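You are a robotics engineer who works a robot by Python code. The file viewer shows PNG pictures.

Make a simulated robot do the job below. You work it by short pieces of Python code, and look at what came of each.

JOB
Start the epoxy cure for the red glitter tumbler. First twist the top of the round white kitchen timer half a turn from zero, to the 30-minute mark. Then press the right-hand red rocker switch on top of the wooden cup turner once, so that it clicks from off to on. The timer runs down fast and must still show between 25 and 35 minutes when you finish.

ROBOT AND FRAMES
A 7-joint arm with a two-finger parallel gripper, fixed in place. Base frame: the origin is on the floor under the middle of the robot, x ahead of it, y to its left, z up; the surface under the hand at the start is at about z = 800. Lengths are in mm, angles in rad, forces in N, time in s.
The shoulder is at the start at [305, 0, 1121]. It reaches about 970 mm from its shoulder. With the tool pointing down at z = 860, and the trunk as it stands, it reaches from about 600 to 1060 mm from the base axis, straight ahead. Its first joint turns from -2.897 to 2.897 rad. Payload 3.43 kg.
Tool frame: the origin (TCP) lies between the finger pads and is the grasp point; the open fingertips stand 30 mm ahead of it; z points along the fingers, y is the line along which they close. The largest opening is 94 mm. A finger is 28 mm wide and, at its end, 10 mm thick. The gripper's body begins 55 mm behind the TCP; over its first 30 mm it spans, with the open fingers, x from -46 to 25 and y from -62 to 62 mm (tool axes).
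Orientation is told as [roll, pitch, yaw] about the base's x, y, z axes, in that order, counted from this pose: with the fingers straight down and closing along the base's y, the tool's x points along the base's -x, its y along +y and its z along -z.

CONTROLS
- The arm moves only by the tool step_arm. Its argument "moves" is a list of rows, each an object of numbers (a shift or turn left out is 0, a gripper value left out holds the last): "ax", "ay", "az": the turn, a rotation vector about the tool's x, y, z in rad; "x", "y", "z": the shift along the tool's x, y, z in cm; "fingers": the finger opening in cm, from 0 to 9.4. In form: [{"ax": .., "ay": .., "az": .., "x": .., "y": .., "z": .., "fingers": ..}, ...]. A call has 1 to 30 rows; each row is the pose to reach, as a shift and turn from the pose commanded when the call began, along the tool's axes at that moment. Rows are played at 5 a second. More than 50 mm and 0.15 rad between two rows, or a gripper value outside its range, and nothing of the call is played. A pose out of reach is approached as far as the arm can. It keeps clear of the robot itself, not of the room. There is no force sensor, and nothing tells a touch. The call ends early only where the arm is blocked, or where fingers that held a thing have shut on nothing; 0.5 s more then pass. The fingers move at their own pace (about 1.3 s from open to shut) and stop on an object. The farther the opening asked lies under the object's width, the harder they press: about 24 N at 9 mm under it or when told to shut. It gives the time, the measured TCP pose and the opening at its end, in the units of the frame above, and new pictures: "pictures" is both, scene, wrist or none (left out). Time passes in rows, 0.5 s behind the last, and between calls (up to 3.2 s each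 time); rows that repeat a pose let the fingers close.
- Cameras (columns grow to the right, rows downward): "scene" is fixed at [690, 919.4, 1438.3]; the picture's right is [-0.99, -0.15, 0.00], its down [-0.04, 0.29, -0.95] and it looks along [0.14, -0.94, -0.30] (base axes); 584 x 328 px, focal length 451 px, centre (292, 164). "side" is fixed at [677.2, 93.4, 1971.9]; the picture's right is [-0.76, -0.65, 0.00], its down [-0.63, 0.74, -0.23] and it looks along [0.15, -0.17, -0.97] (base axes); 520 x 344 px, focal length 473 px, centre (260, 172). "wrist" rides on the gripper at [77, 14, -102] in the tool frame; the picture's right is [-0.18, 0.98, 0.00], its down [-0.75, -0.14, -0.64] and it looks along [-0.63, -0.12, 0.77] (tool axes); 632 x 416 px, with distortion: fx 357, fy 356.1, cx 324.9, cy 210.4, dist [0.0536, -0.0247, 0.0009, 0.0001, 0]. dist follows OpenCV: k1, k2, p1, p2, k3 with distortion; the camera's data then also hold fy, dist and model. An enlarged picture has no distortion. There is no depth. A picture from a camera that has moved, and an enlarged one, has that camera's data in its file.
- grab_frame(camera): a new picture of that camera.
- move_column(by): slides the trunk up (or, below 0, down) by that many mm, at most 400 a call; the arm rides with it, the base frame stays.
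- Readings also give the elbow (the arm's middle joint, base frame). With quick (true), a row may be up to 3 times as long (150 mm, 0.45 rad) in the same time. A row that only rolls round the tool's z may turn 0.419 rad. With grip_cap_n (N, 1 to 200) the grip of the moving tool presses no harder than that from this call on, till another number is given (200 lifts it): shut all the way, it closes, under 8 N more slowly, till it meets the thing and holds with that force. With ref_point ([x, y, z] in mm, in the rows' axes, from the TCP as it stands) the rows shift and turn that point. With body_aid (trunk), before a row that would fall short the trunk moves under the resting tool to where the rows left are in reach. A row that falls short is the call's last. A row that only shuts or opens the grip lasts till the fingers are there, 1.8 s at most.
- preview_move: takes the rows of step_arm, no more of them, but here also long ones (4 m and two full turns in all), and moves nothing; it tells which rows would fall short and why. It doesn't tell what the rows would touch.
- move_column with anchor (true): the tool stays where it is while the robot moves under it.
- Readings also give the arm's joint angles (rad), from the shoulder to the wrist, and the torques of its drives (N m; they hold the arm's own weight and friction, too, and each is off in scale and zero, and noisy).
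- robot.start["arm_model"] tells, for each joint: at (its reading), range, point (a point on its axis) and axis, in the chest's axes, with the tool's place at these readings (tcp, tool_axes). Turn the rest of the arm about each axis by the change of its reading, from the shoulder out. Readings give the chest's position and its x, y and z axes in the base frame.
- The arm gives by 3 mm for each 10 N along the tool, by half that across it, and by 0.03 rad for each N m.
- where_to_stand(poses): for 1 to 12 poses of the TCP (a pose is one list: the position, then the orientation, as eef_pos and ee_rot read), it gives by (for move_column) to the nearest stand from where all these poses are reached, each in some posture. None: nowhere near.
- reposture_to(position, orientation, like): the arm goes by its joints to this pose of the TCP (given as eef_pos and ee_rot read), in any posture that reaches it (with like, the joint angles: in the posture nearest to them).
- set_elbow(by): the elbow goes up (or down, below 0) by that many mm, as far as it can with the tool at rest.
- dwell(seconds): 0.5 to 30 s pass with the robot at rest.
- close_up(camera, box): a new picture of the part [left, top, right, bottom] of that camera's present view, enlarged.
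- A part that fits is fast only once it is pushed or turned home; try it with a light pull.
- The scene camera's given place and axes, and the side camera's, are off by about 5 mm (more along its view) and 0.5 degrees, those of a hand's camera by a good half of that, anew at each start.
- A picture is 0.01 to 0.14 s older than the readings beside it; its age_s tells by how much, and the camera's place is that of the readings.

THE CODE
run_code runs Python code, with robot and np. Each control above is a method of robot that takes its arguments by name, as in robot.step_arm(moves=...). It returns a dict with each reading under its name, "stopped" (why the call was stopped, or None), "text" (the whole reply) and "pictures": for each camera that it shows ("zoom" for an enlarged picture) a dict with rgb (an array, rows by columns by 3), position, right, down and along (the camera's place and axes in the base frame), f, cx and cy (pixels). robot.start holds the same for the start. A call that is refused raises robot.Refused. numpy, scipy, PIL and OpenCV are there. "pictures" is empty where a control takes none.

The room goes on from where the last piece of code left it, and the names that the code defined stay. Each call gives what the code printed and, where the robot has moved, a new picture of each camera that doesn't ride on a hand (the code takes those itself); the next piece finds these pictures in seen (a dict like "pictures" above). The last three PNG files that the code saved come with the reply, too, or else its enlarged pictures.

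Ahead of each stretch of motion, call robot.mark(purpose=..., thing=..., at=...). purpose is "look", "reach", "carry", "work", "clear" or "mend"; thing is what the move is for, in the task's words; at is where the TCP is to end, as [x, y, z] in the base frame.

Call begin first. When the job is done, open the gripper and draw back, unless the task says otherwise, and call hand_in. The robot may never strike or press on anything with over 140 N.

Request:
begin()

```text
The code runs in /workdir/runs/start0.
time_s: 0.0
eef_pos: [596.3, 360.3, 1282.2]
ee_rot: [0.0, 0.002, 0.001]
grip_width: 93.9
joint angles: [-0.044, 2.037, -1.066, 1.585, -1.045, 2.011, -1.272]
joint torques: [2.66, 19.19, 9.12, -3.19, -0.07, -0.08, -0.25]
elbow: [655.6, 48.7, 1321.8]
trunk travel left (down, up): [-236.0, 254.0]
chest position: [307.2, 0.5, 1120.1]
chest axes: [[1.0, -0.0002, -0.0015], [0.0002, 1.0, -0.0006], [0.0015, 0.0006, 1.0]]
at 0 s; pictures: scene, side
```

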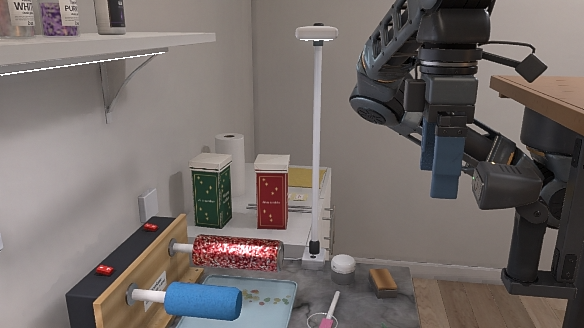

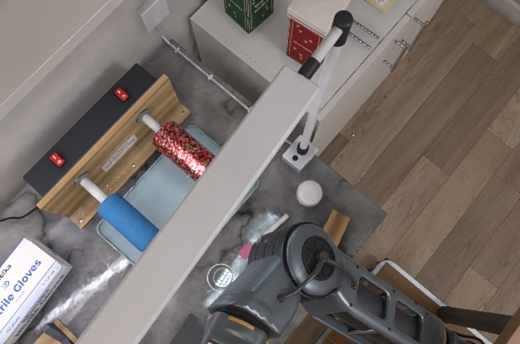

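```python
from PIL import Image
import json
print({k:v for k,v in robot.start.items() if k not in ('pictures','text')})
def save(p,name,scale=1):
    im=Image.fromarray(np.asarray(p['rgb']).astype(np.uint8))
    if scale!=1: im=im.resize((int(im.width*scale),int(im.height*scale)),Image.LANCZOS)
    im.save(name)
def meta(p): return {k:v for k,v in p.items() if k!='rgb'}
a=robot.close_up(camera='scene',box=[300,235,400,295]); zs=a['pictures']['zoom']; save(zs,'a.png'); print(meta(zs),zs['rgb'].shape)
b=robot.close_up(camera='side',box=[270,165,350,220]); zd=b['pictures']['zoom']; save(zd,'b.png'); print(meta(zd),zd['rgb'].shape)
w=robot.grab_frame(camera='wrist'); save(w['pictures']['wrist'],'w.png',1.5); print(meta(w['pictures']['wrist']))
```

```text
{'stopped': None, 'time_s': 0.0, 'eef_pos': [596.3, 360.3, 1282.2], 'ee_rot': [0.0, 0.002, 0.001], 'grip_width': 93.9, 'joint angles': [-0.044, 2.037, -1.066, 1.585, -1.045, 2.011, -1.272], 'joint torques': [2.66, 19.19, 9.12, -3.19, -0.07, -0.08, -0.25], 'elbow': [655.6, 48.7, 1321.8], 'trunk travel left (down, up)': [-236.0, 254.0], 'chest position': [307.2, 0.5, 1120.1], 'chest axes': [[1.0, -0.0002, -0.0015], [0.0002, 1.0, -0.0006], [0.0015, 0.0006, 1.0]], 'arm_model': {'at': [-0.04311, 2.03628, -1.06675, 1.58493, -1.04458, 2.00992, -1.27165], 'range': [[-2.86234, 2.86234], [-1.46608, 2.16421], [-2.56563, 2.56563], [0.03491, 2.56563], [-2.86234, 2.86234], [-2.00713, 2.00713], [-3.00197, 3.00197]], 'point': [[-1.9, -0.8, 101.3], [-1.7, -0.7, 1.3], [106.1, 3.9, 55.7], [347.6, 48.5, 199.6], [351.7, 149.3, 266.0], [286.7, 359.3, 369.3], [286.9, 359.3, 299.3]], 'axis': [[0.0015, 0.0006, -1.0], [0.0432, -0.9991, -0.0006], [0.8921, 0.0383, 0.4503], [-0.3731, -0.5, 0.7816], [-0.2676, 0.8646, 0.4253], [-0.9556, -0.2947, -0.0021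], [0.0019, 0.0009, -1.0]], 'slides': [False, False, False, False, False, False, False], 'tcp': [287.1, 359.5, 164.3], 'tool_axes': [[-1.0, 0.0, -0.0019], [0.0, 1.0, 0.0009], [0.0019, 0.0009, -1.0]]}}
{'position': array([ 690. ,  919.4, 1438.3]), 'right': array([-0.9889, -0.1487,  0.    ]), 'down': array([-0.0442,  0.2944, -0.9547]), 'along': array([ 0.1419, -0.9441, -0.2977]), 'f': 2463.2, 'cx': -25.1, 'cy': -388.1, 'age_s': 0.071} (328, 584, 3)
{'position': array([ 677.2,   93.4, 1971.9]), 'right': array([-0.7612, -0.6485,  0.    ]), 'down': array([-0.6312,  0.7409, -0.2293]), 'along': array([ 0.1487, -0.1746, -0.9734]), 'f': 2955.7, 'cx': -52.7, 'cy': 43.8, 'age_s': 0.095} (344, 520, 3)
{'position': array([ 519.1,  375.3, 1382.5]), 'right': array([ 1.855e-01,  9.827e-01, -6.000e-04]), 'down': array([ 0.7551, -0.1421,  0.64  ]), 'along': array([ 0.6288, -0.1192, -0.7684]), 'f': 357.0, 'cx': 324.9, 'cy': 210.4, 'fy': 356.1, 'dist': array([ 0.0536, -0.0247,  0.0009,  0.0001,  0.    ]), 'model': 'radial', 'age_s': 0.085}
at 0 s; pictures: a.png, b.png, w.png
```

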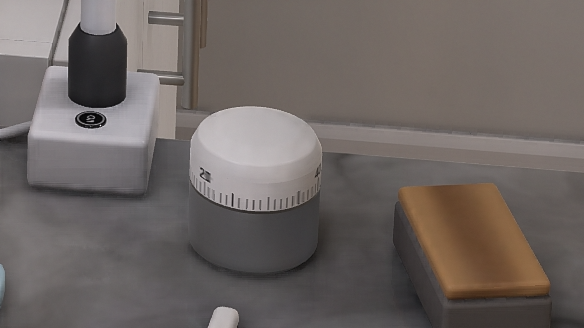

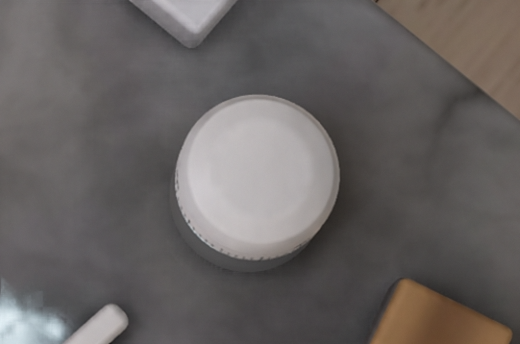

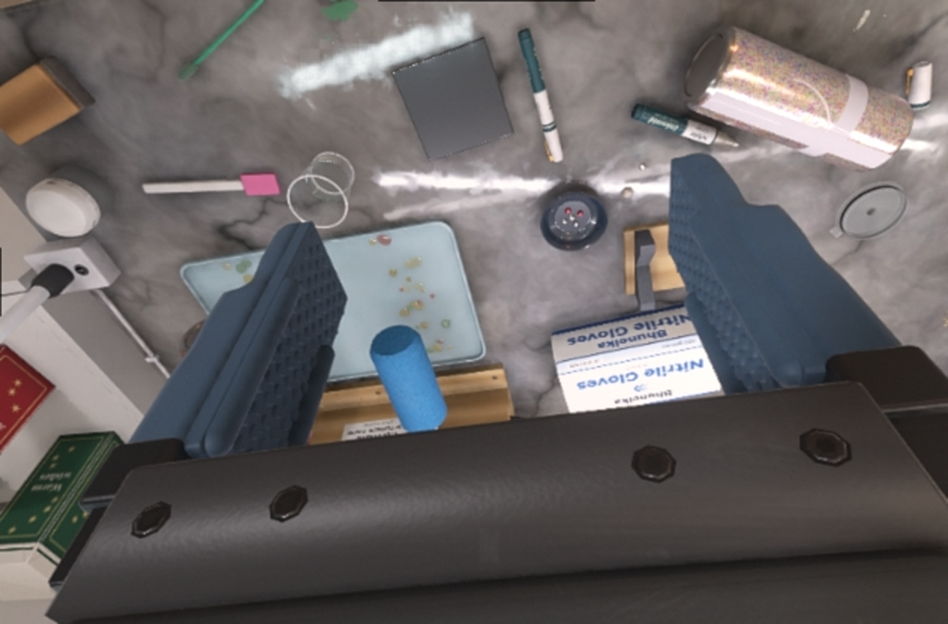

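```python
def ray(p,u,v):
    if 'dist' in p and p.get('dist') is not None:
        import cv2
        K=np.array([[p['f'],0,p['cx']],[0,p.get('fy',p['f']),p['cy']],[0,0,1]])
        x,y=cv2.undistortPoints(np.array([[[u,v]]],float),K,np.array(p['dist']))[0,0]
    else:
        x,y=(u-p['cx'])/p['f'],(v-p['cy'])/p['f']
    d=np.array(p['along'])+x*np.array(p['right'])+y*np.array(p['down'])
    return np.array(p['position'],float),d/np.linalg.norm(d)
def tri(*rs):
    A=np.zeros((3,3));b=np.zeros(3)
    for o,d in rs:
        M=np.eye(3)-np.outer(d,d);A+=M;b+=M@o
    x=np.linalg.solve(A,b)
    return x,[float(np.linalg.norm(np.cross(x-o,d))) for o,d in rs]
def onz(p,u,v,z):
    o,d=ray(p,u,v); return o+d*(z-o[2])/d[2]
def proj(p,X):
    X=np.asarray(X,float)-p['position']
    x=X@p['right']/(X@p['along']);y=X@p['down']/(X@p['along'])
    if 'dist' in p:
        k1,k2,p1,p2,k3=p['dist'];r2=x*x+y*y;s=1+k1*r2+k2*r2**2
        x,y=x*s+2*p1*x*y+p2*(r2+2*x*x),y*s+p1*(r2+2*y*y)+2*p2*x*y
    return np.array([p['cx']+p['f']*x,p['cy']+p.get('fy',p['f'])*y]).T
print(tri(ray(zs,256,128),ray(zd,259,168)))
print(onz(zs,254,243,800),onz(zd,250,190,800))
S0=robot.grab_frame(camera='scene')['pictures']['scene'];D0=robot.grab_frame(camera='side')['pictures']['side'];W0=w['pictures']['wrist']
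save(S0,'a.png',2.5);save(D0,'b.png',2.5)
zw=robot.close_up(camera='wrist',box=[0,100,120,180])['pictures']['zoom'];save(zw,'w.png',1.5);print(meta(zw))
```

```text
(array([ 719.3128139 , -148.89002417,  847.34899074]), [5.816722936528074, 5.816722936528199])
[ 711.80449215 -122.86867013  800.        ] [ 724.23376245 -149.80817106  800.        ]
{'position': array([ 519.1,  375.3, 1382.5]), 'right': array([ 1.855e-01,  9.827e-01, -6.000e-04]), 'down': array([ 0.7551, -0.1421,  0.64  ]), 'along': array([ 0.6288, -0.1192, -0.7684]), 'f': 1876.2, 'cx': 1663.0, 'cy': 572.4, 'age_s': 0.085}
at 0 s; pictures: a.png, b.png, w.png
```

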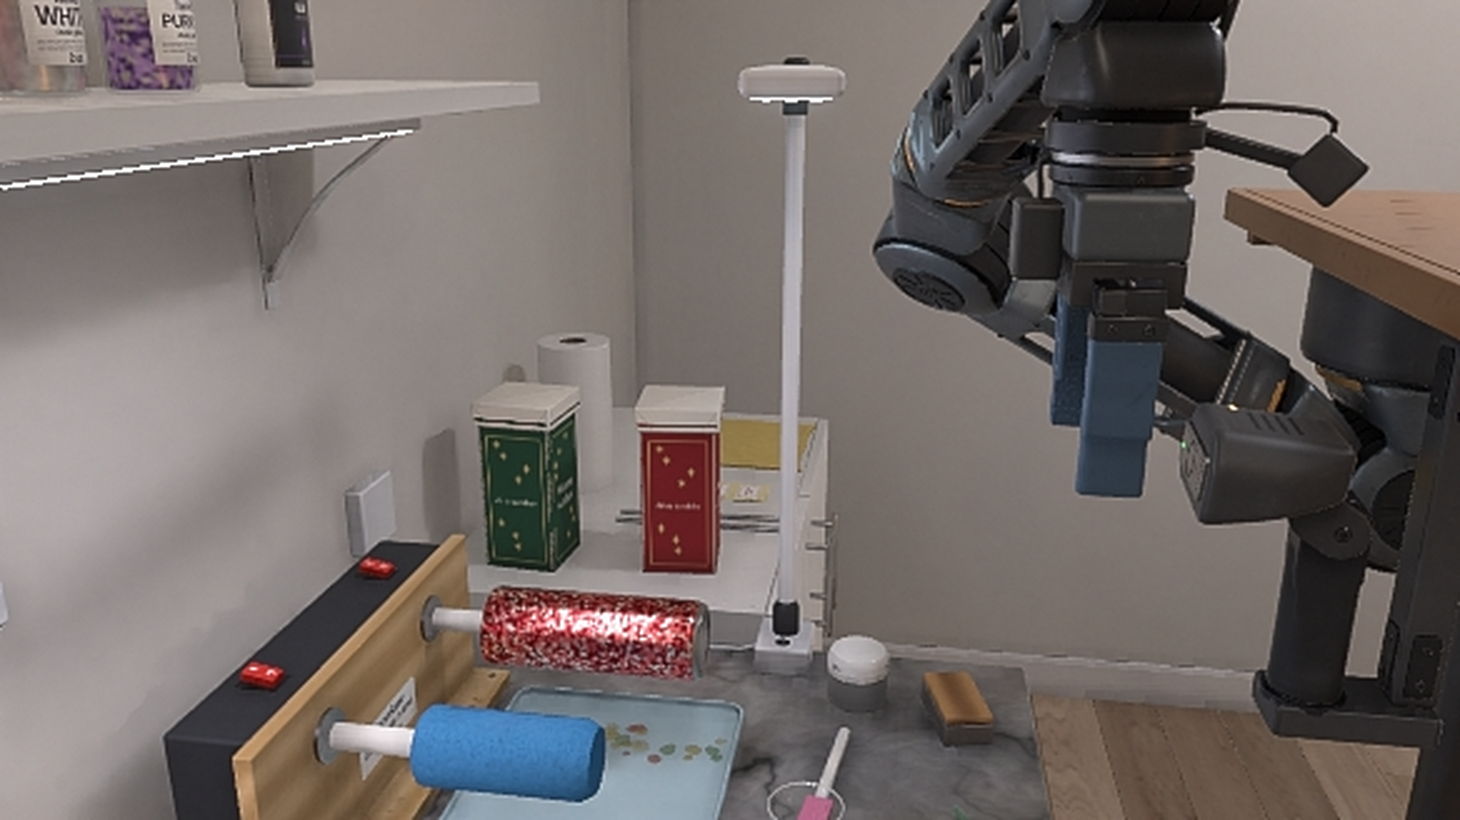

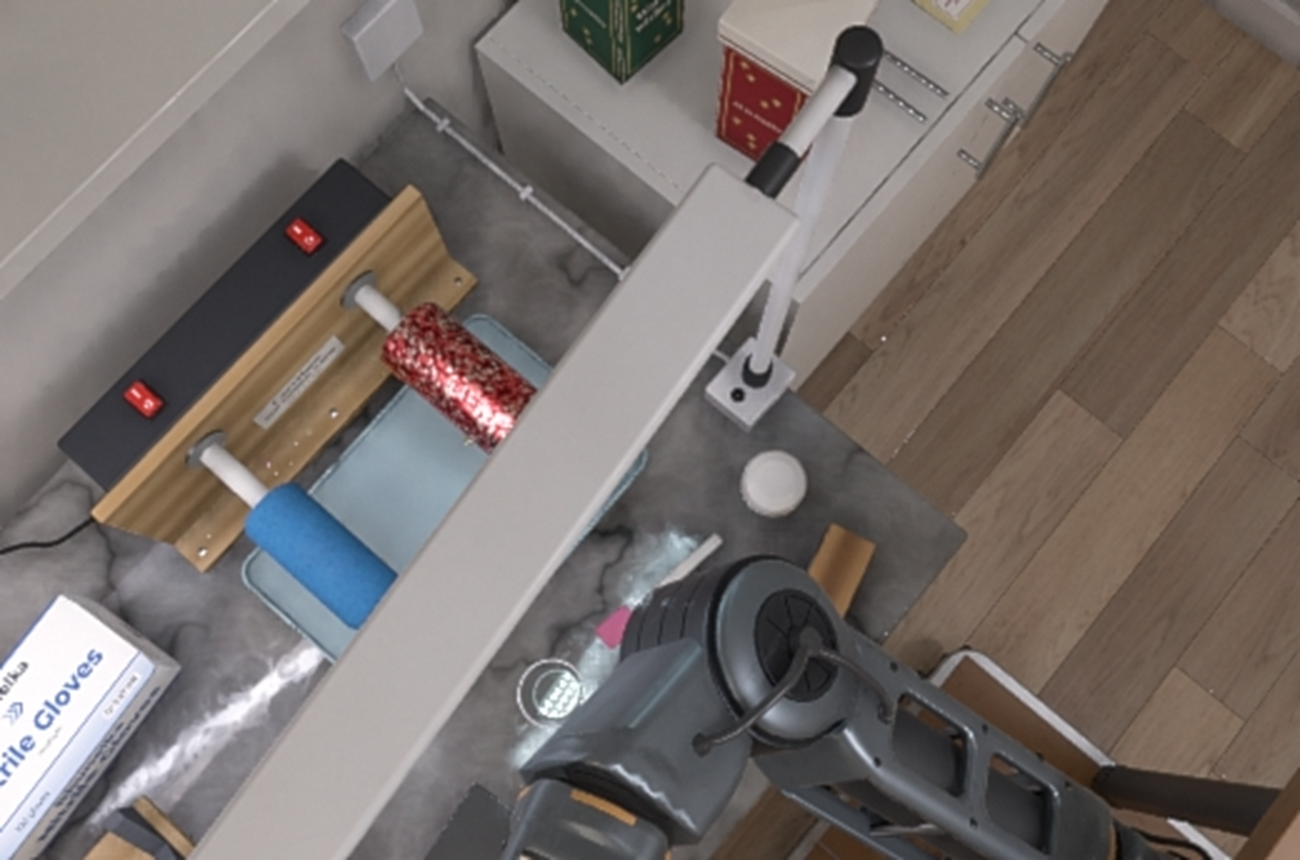

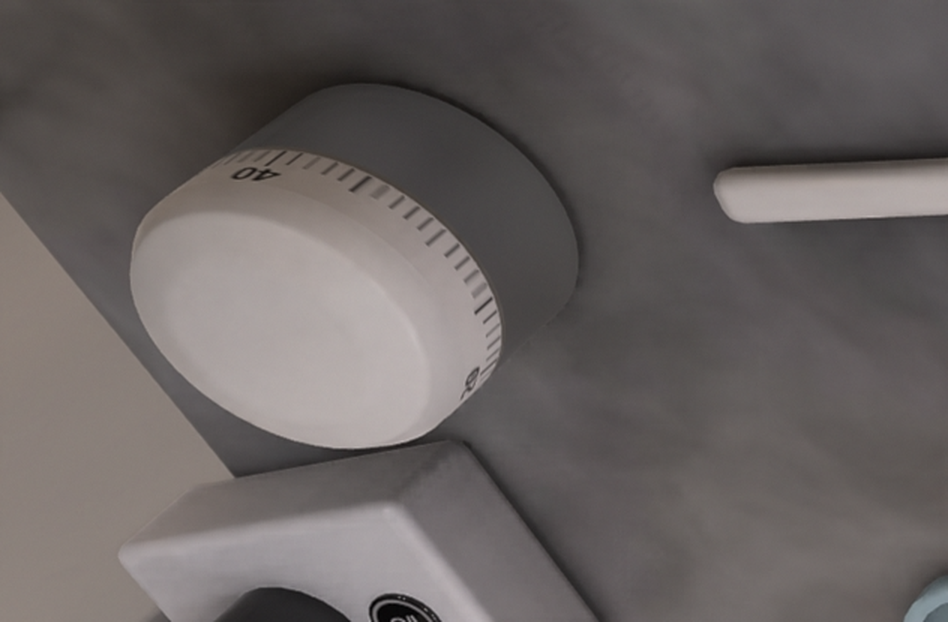

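```python
def T2(s,d): return tri(ray(S0,s[0]/2.5,s[1]/2.5),ray(D0,d[0]/2.5,d[1]/2.5))
print('swR',T2((377,567),(303,236)))
print('swL',T2((262,675),(143,399)))
print('pole top',T2((796,59),(857,42)))
print('pole base',T2((786,603),(762,362)))
print('lamp btn',T2((783,640),(738,395)))
print('board far top',T2((458,535),(412,187)))
print('board near top',T2((243,757),(97,514)))
print('box far back',T2((381,541),(342,158)))
print('box near back',T2((165,737),(58,443)))
print('spat',T2((843,731),(717,539)))
for z in (1340,1360,1380):
    print(z,[onz(D0,u/2.5,v/2.5,z).round() for u,v in [(713,164),(798,217),(190,858),(330,858)]])
z1=robot.close_up(camera='scene',box=[110,205,200,255])['pictures']['zoom'];save(z1,'a.png',2)
z2=robot.close_up(camera='side',box=[85,70,165,123])['pictures']['zoom'];save(z2,'b.png',2)
z3=robot.close_up(camera='side',box=[20,120,150,200])['pictures']['zoom'];save(z3,'w.png',2)
```

```text
swR (array([1183.74178921,  -21.12903918,  966.55368753]), [4.374163605817216, 4.374163605817229])
swL (array([1186.23714693,  180.1829069 ,  964.31077544]), [3.0688662741795847, 3.068866274179551])
pole top (array([ 802.88859889, -221.73746794, 1439.21579936]), [6.201054220919047, 6.201054220918922])
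pole base (array([ 804.01778845, -232.58769009,  849.01157754]), [5.145011017896062, 5.145011017896047])
lamp btn (array([ 803.65262885, -198.25006248,  820.79764915]), [5.349299819652492, 5.349299819652558])
board far top (array([1142.75546178, -121.92876958,  959.84541884]), [5.859915639885227, 5.859915639885052])
board near top (array([1144.96086491,  278.25544097,  958.29636004]), [3.2533803688523313, 3.253380368852438])
box far back (array([1216.93526936, -101.44212003,  956.24391021]), [3.2367278854762835, 3.236727885475805])
box near back (array([1220.15223392,  257.76229839,  953.91348391]), [2.5467053938444217, 2.546705393843876])
spat (array([728.83117944, -76.53526906, 790.10627125]), [4.5715265663510065, 4.571526566351054])
1340 [array([ 849., -164., 1340.]), array([ 791., -171., 1340.]), array([ 807.,  301., 1340.]), array([ 753.,  255., 1340.])]
1360 [array([ 843., -156., 1360.]), array([ 787., -162., 1360.]), array([ 803.,  294., 1360.]), array([ 750.,  249., 1360.])]
1380 [array([ 838., -148., 1380.]), array([ 783., -154., 1380.]), array([ 798.,  287., 1380.]), array([ 748.,  244., 1380.])]
at 0 s; pictures: a.png, b.png, w.png
```

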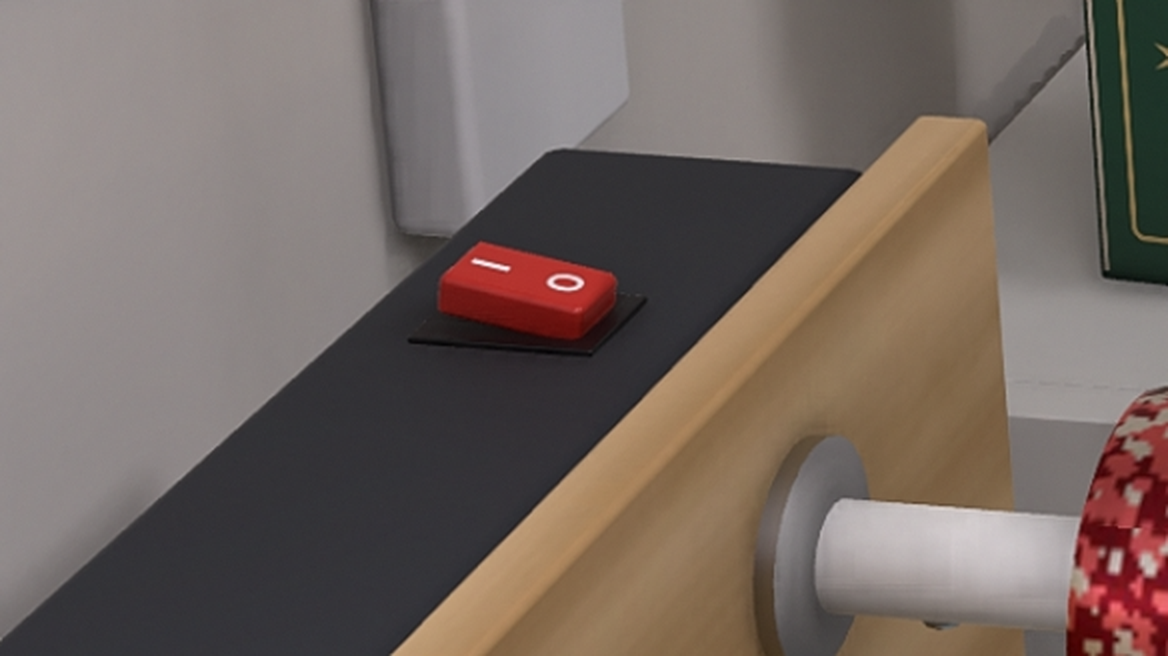

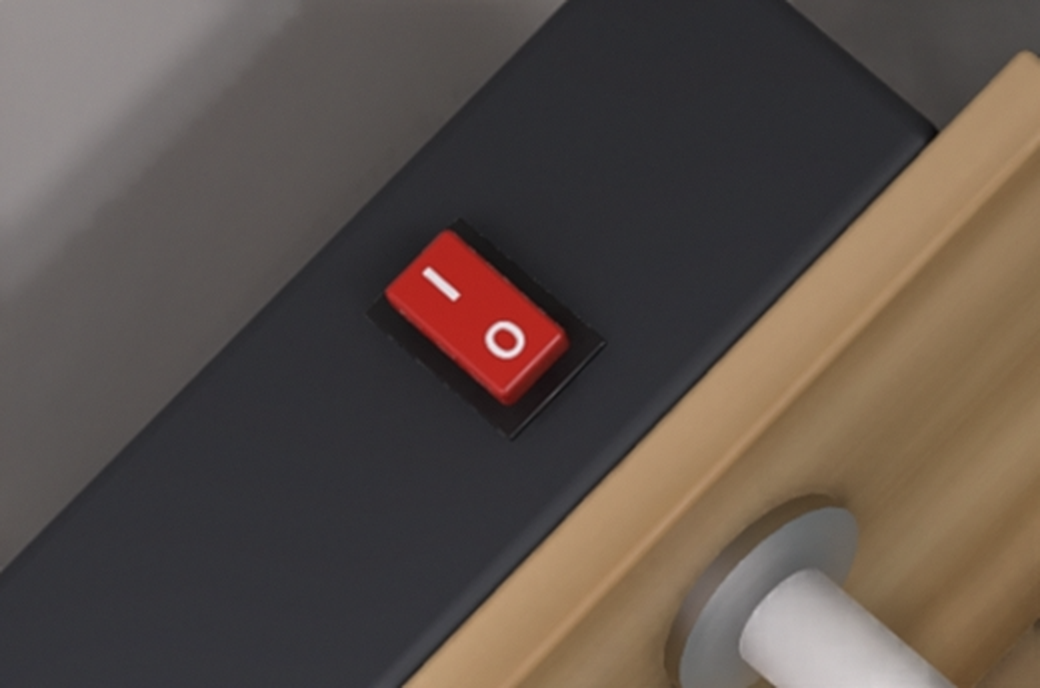

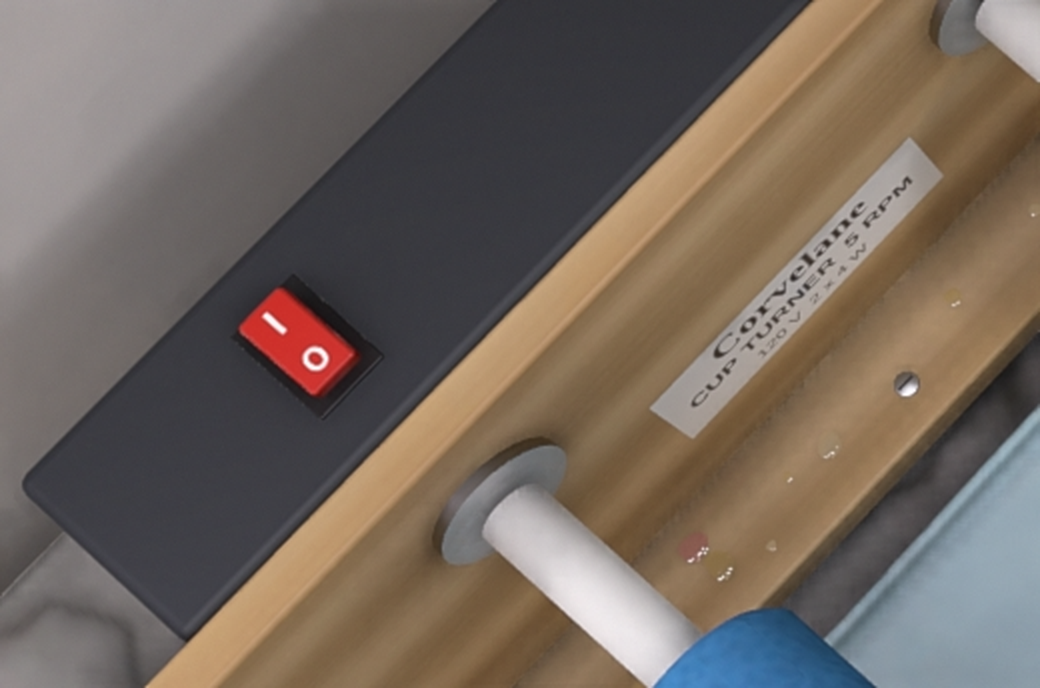

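```python
g1=robot.close_up(camera='scene',box=[340,30,584,210])['pictures']['zoom'];save(g1,'a.png',2.5);print(meta(g1),g1['rgb'].shape)
print(proj(g1,[596.3,360.3,1282.2])*2.5,proj(g1,[596.3,360.3+57,1252.2])*2.5,proj(g1,W0['position'])*2.5)
t1=robot.close_up(camera='scene',box=[313,248,373,290])['pictures']['zoom'];save(t1,'b.png',2.5);print(meta(t1))
l1=robot.close_up(camera='scene',box=[270,10,370,66])['pictures']['zoom'];save(l1,'w.png',1.5)
```

```text
{'position': array([ 690. ,  919.4, 1438.3]), 'right': array([-0.9889, -0.1487,  0.    ]), 'down': array([-0.0442,  0.2944, -0.9547]), 'along': array([ 0.1419, -0.9441, -0.2977]), 'f': 821.1, 'cx': 51.9, 'cy': 244.2, 'age_s': 0.071} (328, 584, 3)
[772.98686451 568.68245604] [795.21210518 745.69445344] [1143.50051215  207.46316446]
{'position': array([ 690. ,  919.4, 1438.3]), 'right': array([-0.9889, -0.1487,  0.    ]), 'down': array([-0.0442,  0.2944, -0.9547]), 'along': array([ 0.1419, -0.9441, -0.2977]), 'f': 3518.9, 'cx': -106.3, 'cy': -656.0, 'age_s': 0.071}
at 0 s; pictures: a.png, b.png, w.png
```

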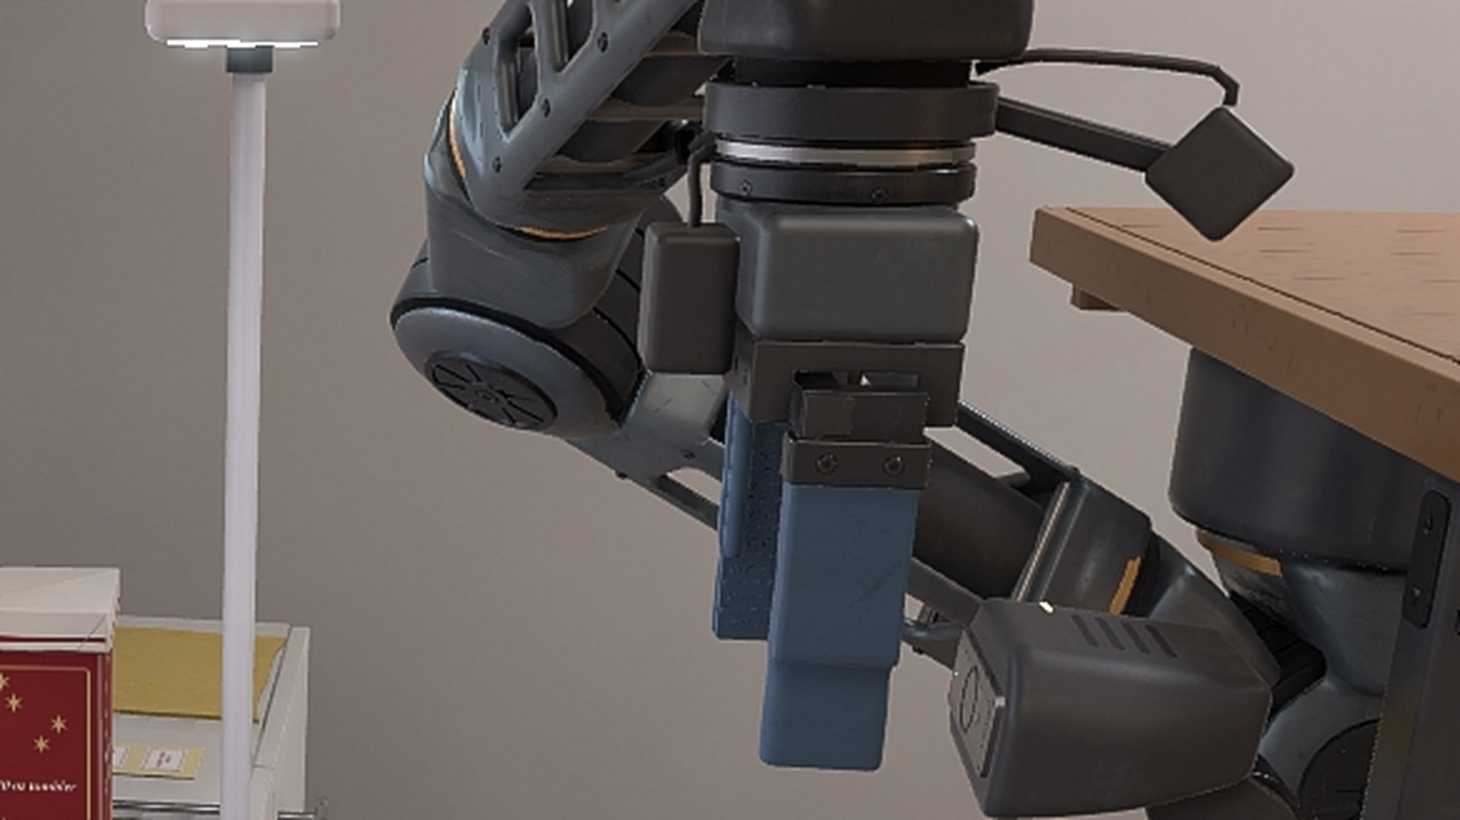

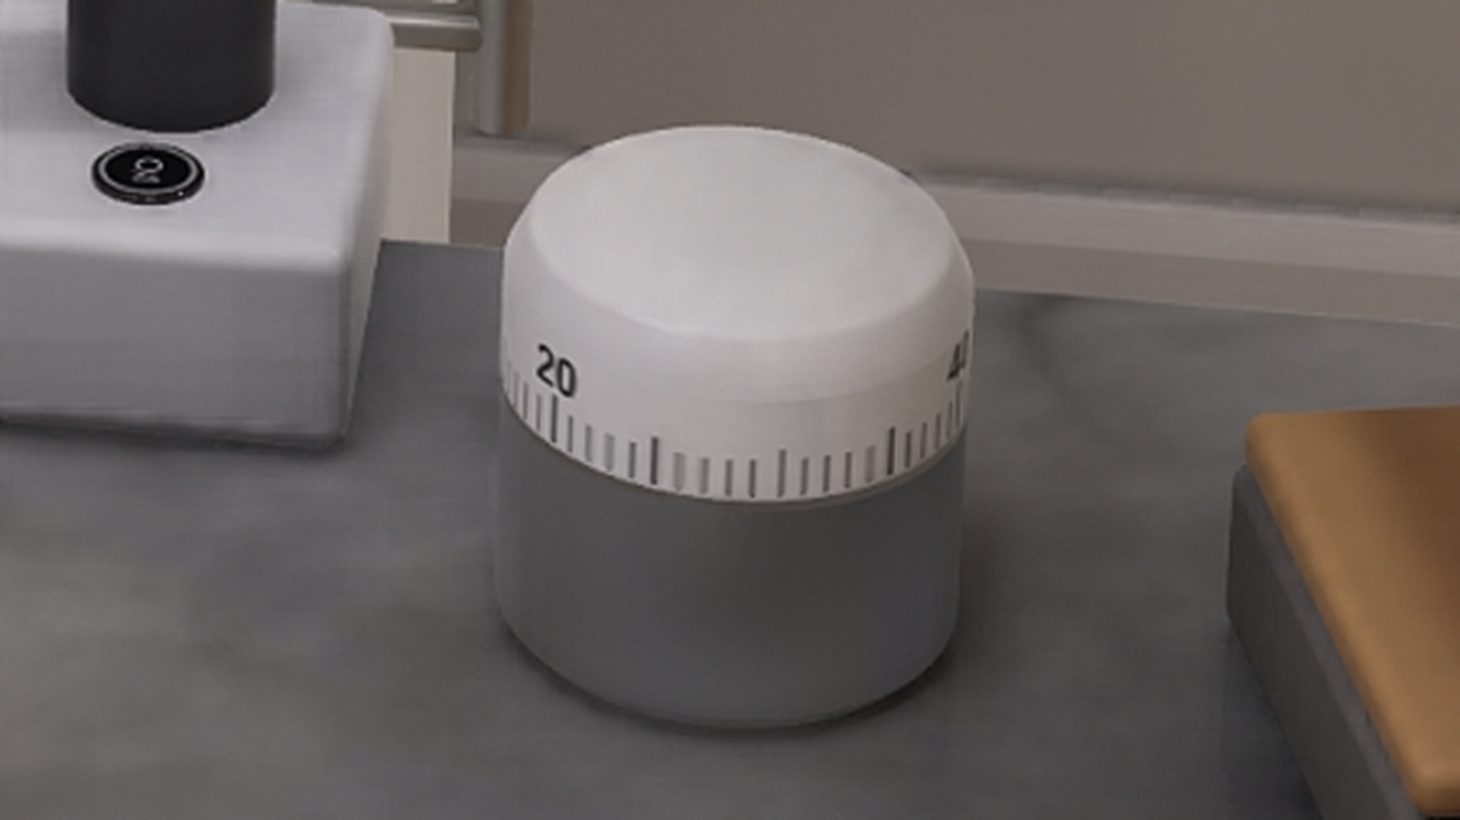

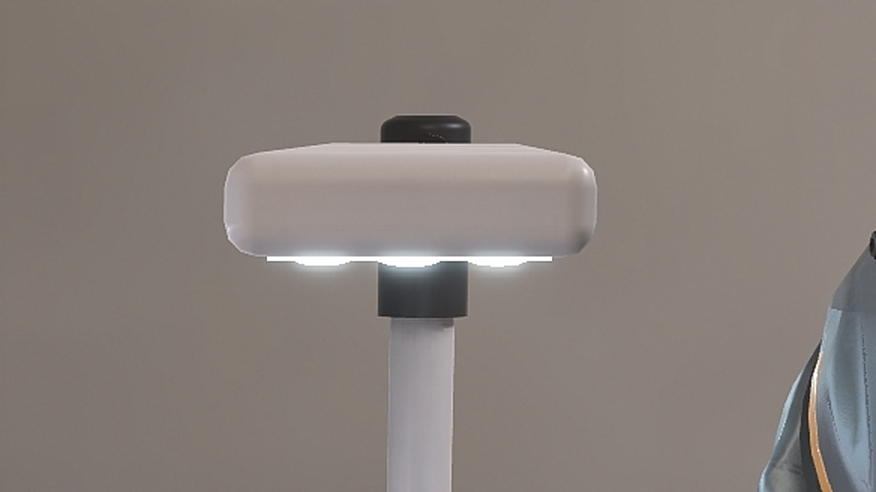

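```python
from PIL import ImageDraw
full={'scene':S0,'side':D0,'wrist':W0}
def zoom_at(cam,X,fullp=None,k=6):
    p=fullp or full[cam]; H,W=p['rgb'].shape[:2]
    u,v=proj(p,X); w,h=W/k,H/k
    l=min(max(u-w/2,0),W-w); t=min(max(v-h/2,0),H-h)
    return robot.close_up(camera=cam,box=[int(l),int(t),int(l+w),int(t+h)])['pictures']['zoom']
def tile(p,X,half=60,s=3,label=''):
    u,v=proj(p,X); l,t=int(round(u-half)),int(round(v-half))
    im=Image.fromarray(p['rgb'].astype(np.uint8)).crop((l,t,l+2*half,t+2*half)).resize((2*half*s,2*half*s),Image.BICUBIC)
    d=ImageDraw.Draw(im); d.text((3,3),label,fill=(255,255,0))
    return im,(l,t,s)
Z={}
Z['s_block']=zoom_at('scene',[680,-80,800]);Z['d_block']=zoom_at('side',[680,-120,800],k=4);Z['w_block']=zoom_at('wrist',[680,-100,800],k=4)
Z['d_btn']=zoom_at('side',[790,-190,820]);Z['w_btn']=zoom_at('wrist',[790,-190,820]);Z['s_swL']=zoom_at('scene',[1186,180,964])
Z['w_screw']=zoom_at('wrist',[1080,180,800],k=4);Z['d_screw']=zoom_at('side',[1080,180,800],k=4)
Z['s_tray']=zoom_at('scene',[880,-60,790]);Z['w_tray']=zoom_at('wrist',[860,-60,790])
Z['s_fing']=zoom_at('scene',[596,370,1260]);Z['w_fL']=zoom_at('wrist',[596,310,1260],k=4);Z['w_fR']=zoom_at('wrist',[596,410,1260],k=4)
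for k,p in Z.items(): save(p,k+'.png',2)
import os;print(os.getcwd())
```

```text
/workdir/runs/start0
at 0 s; pictures: s_fing.png, w_fL.png, w_fR.png
```

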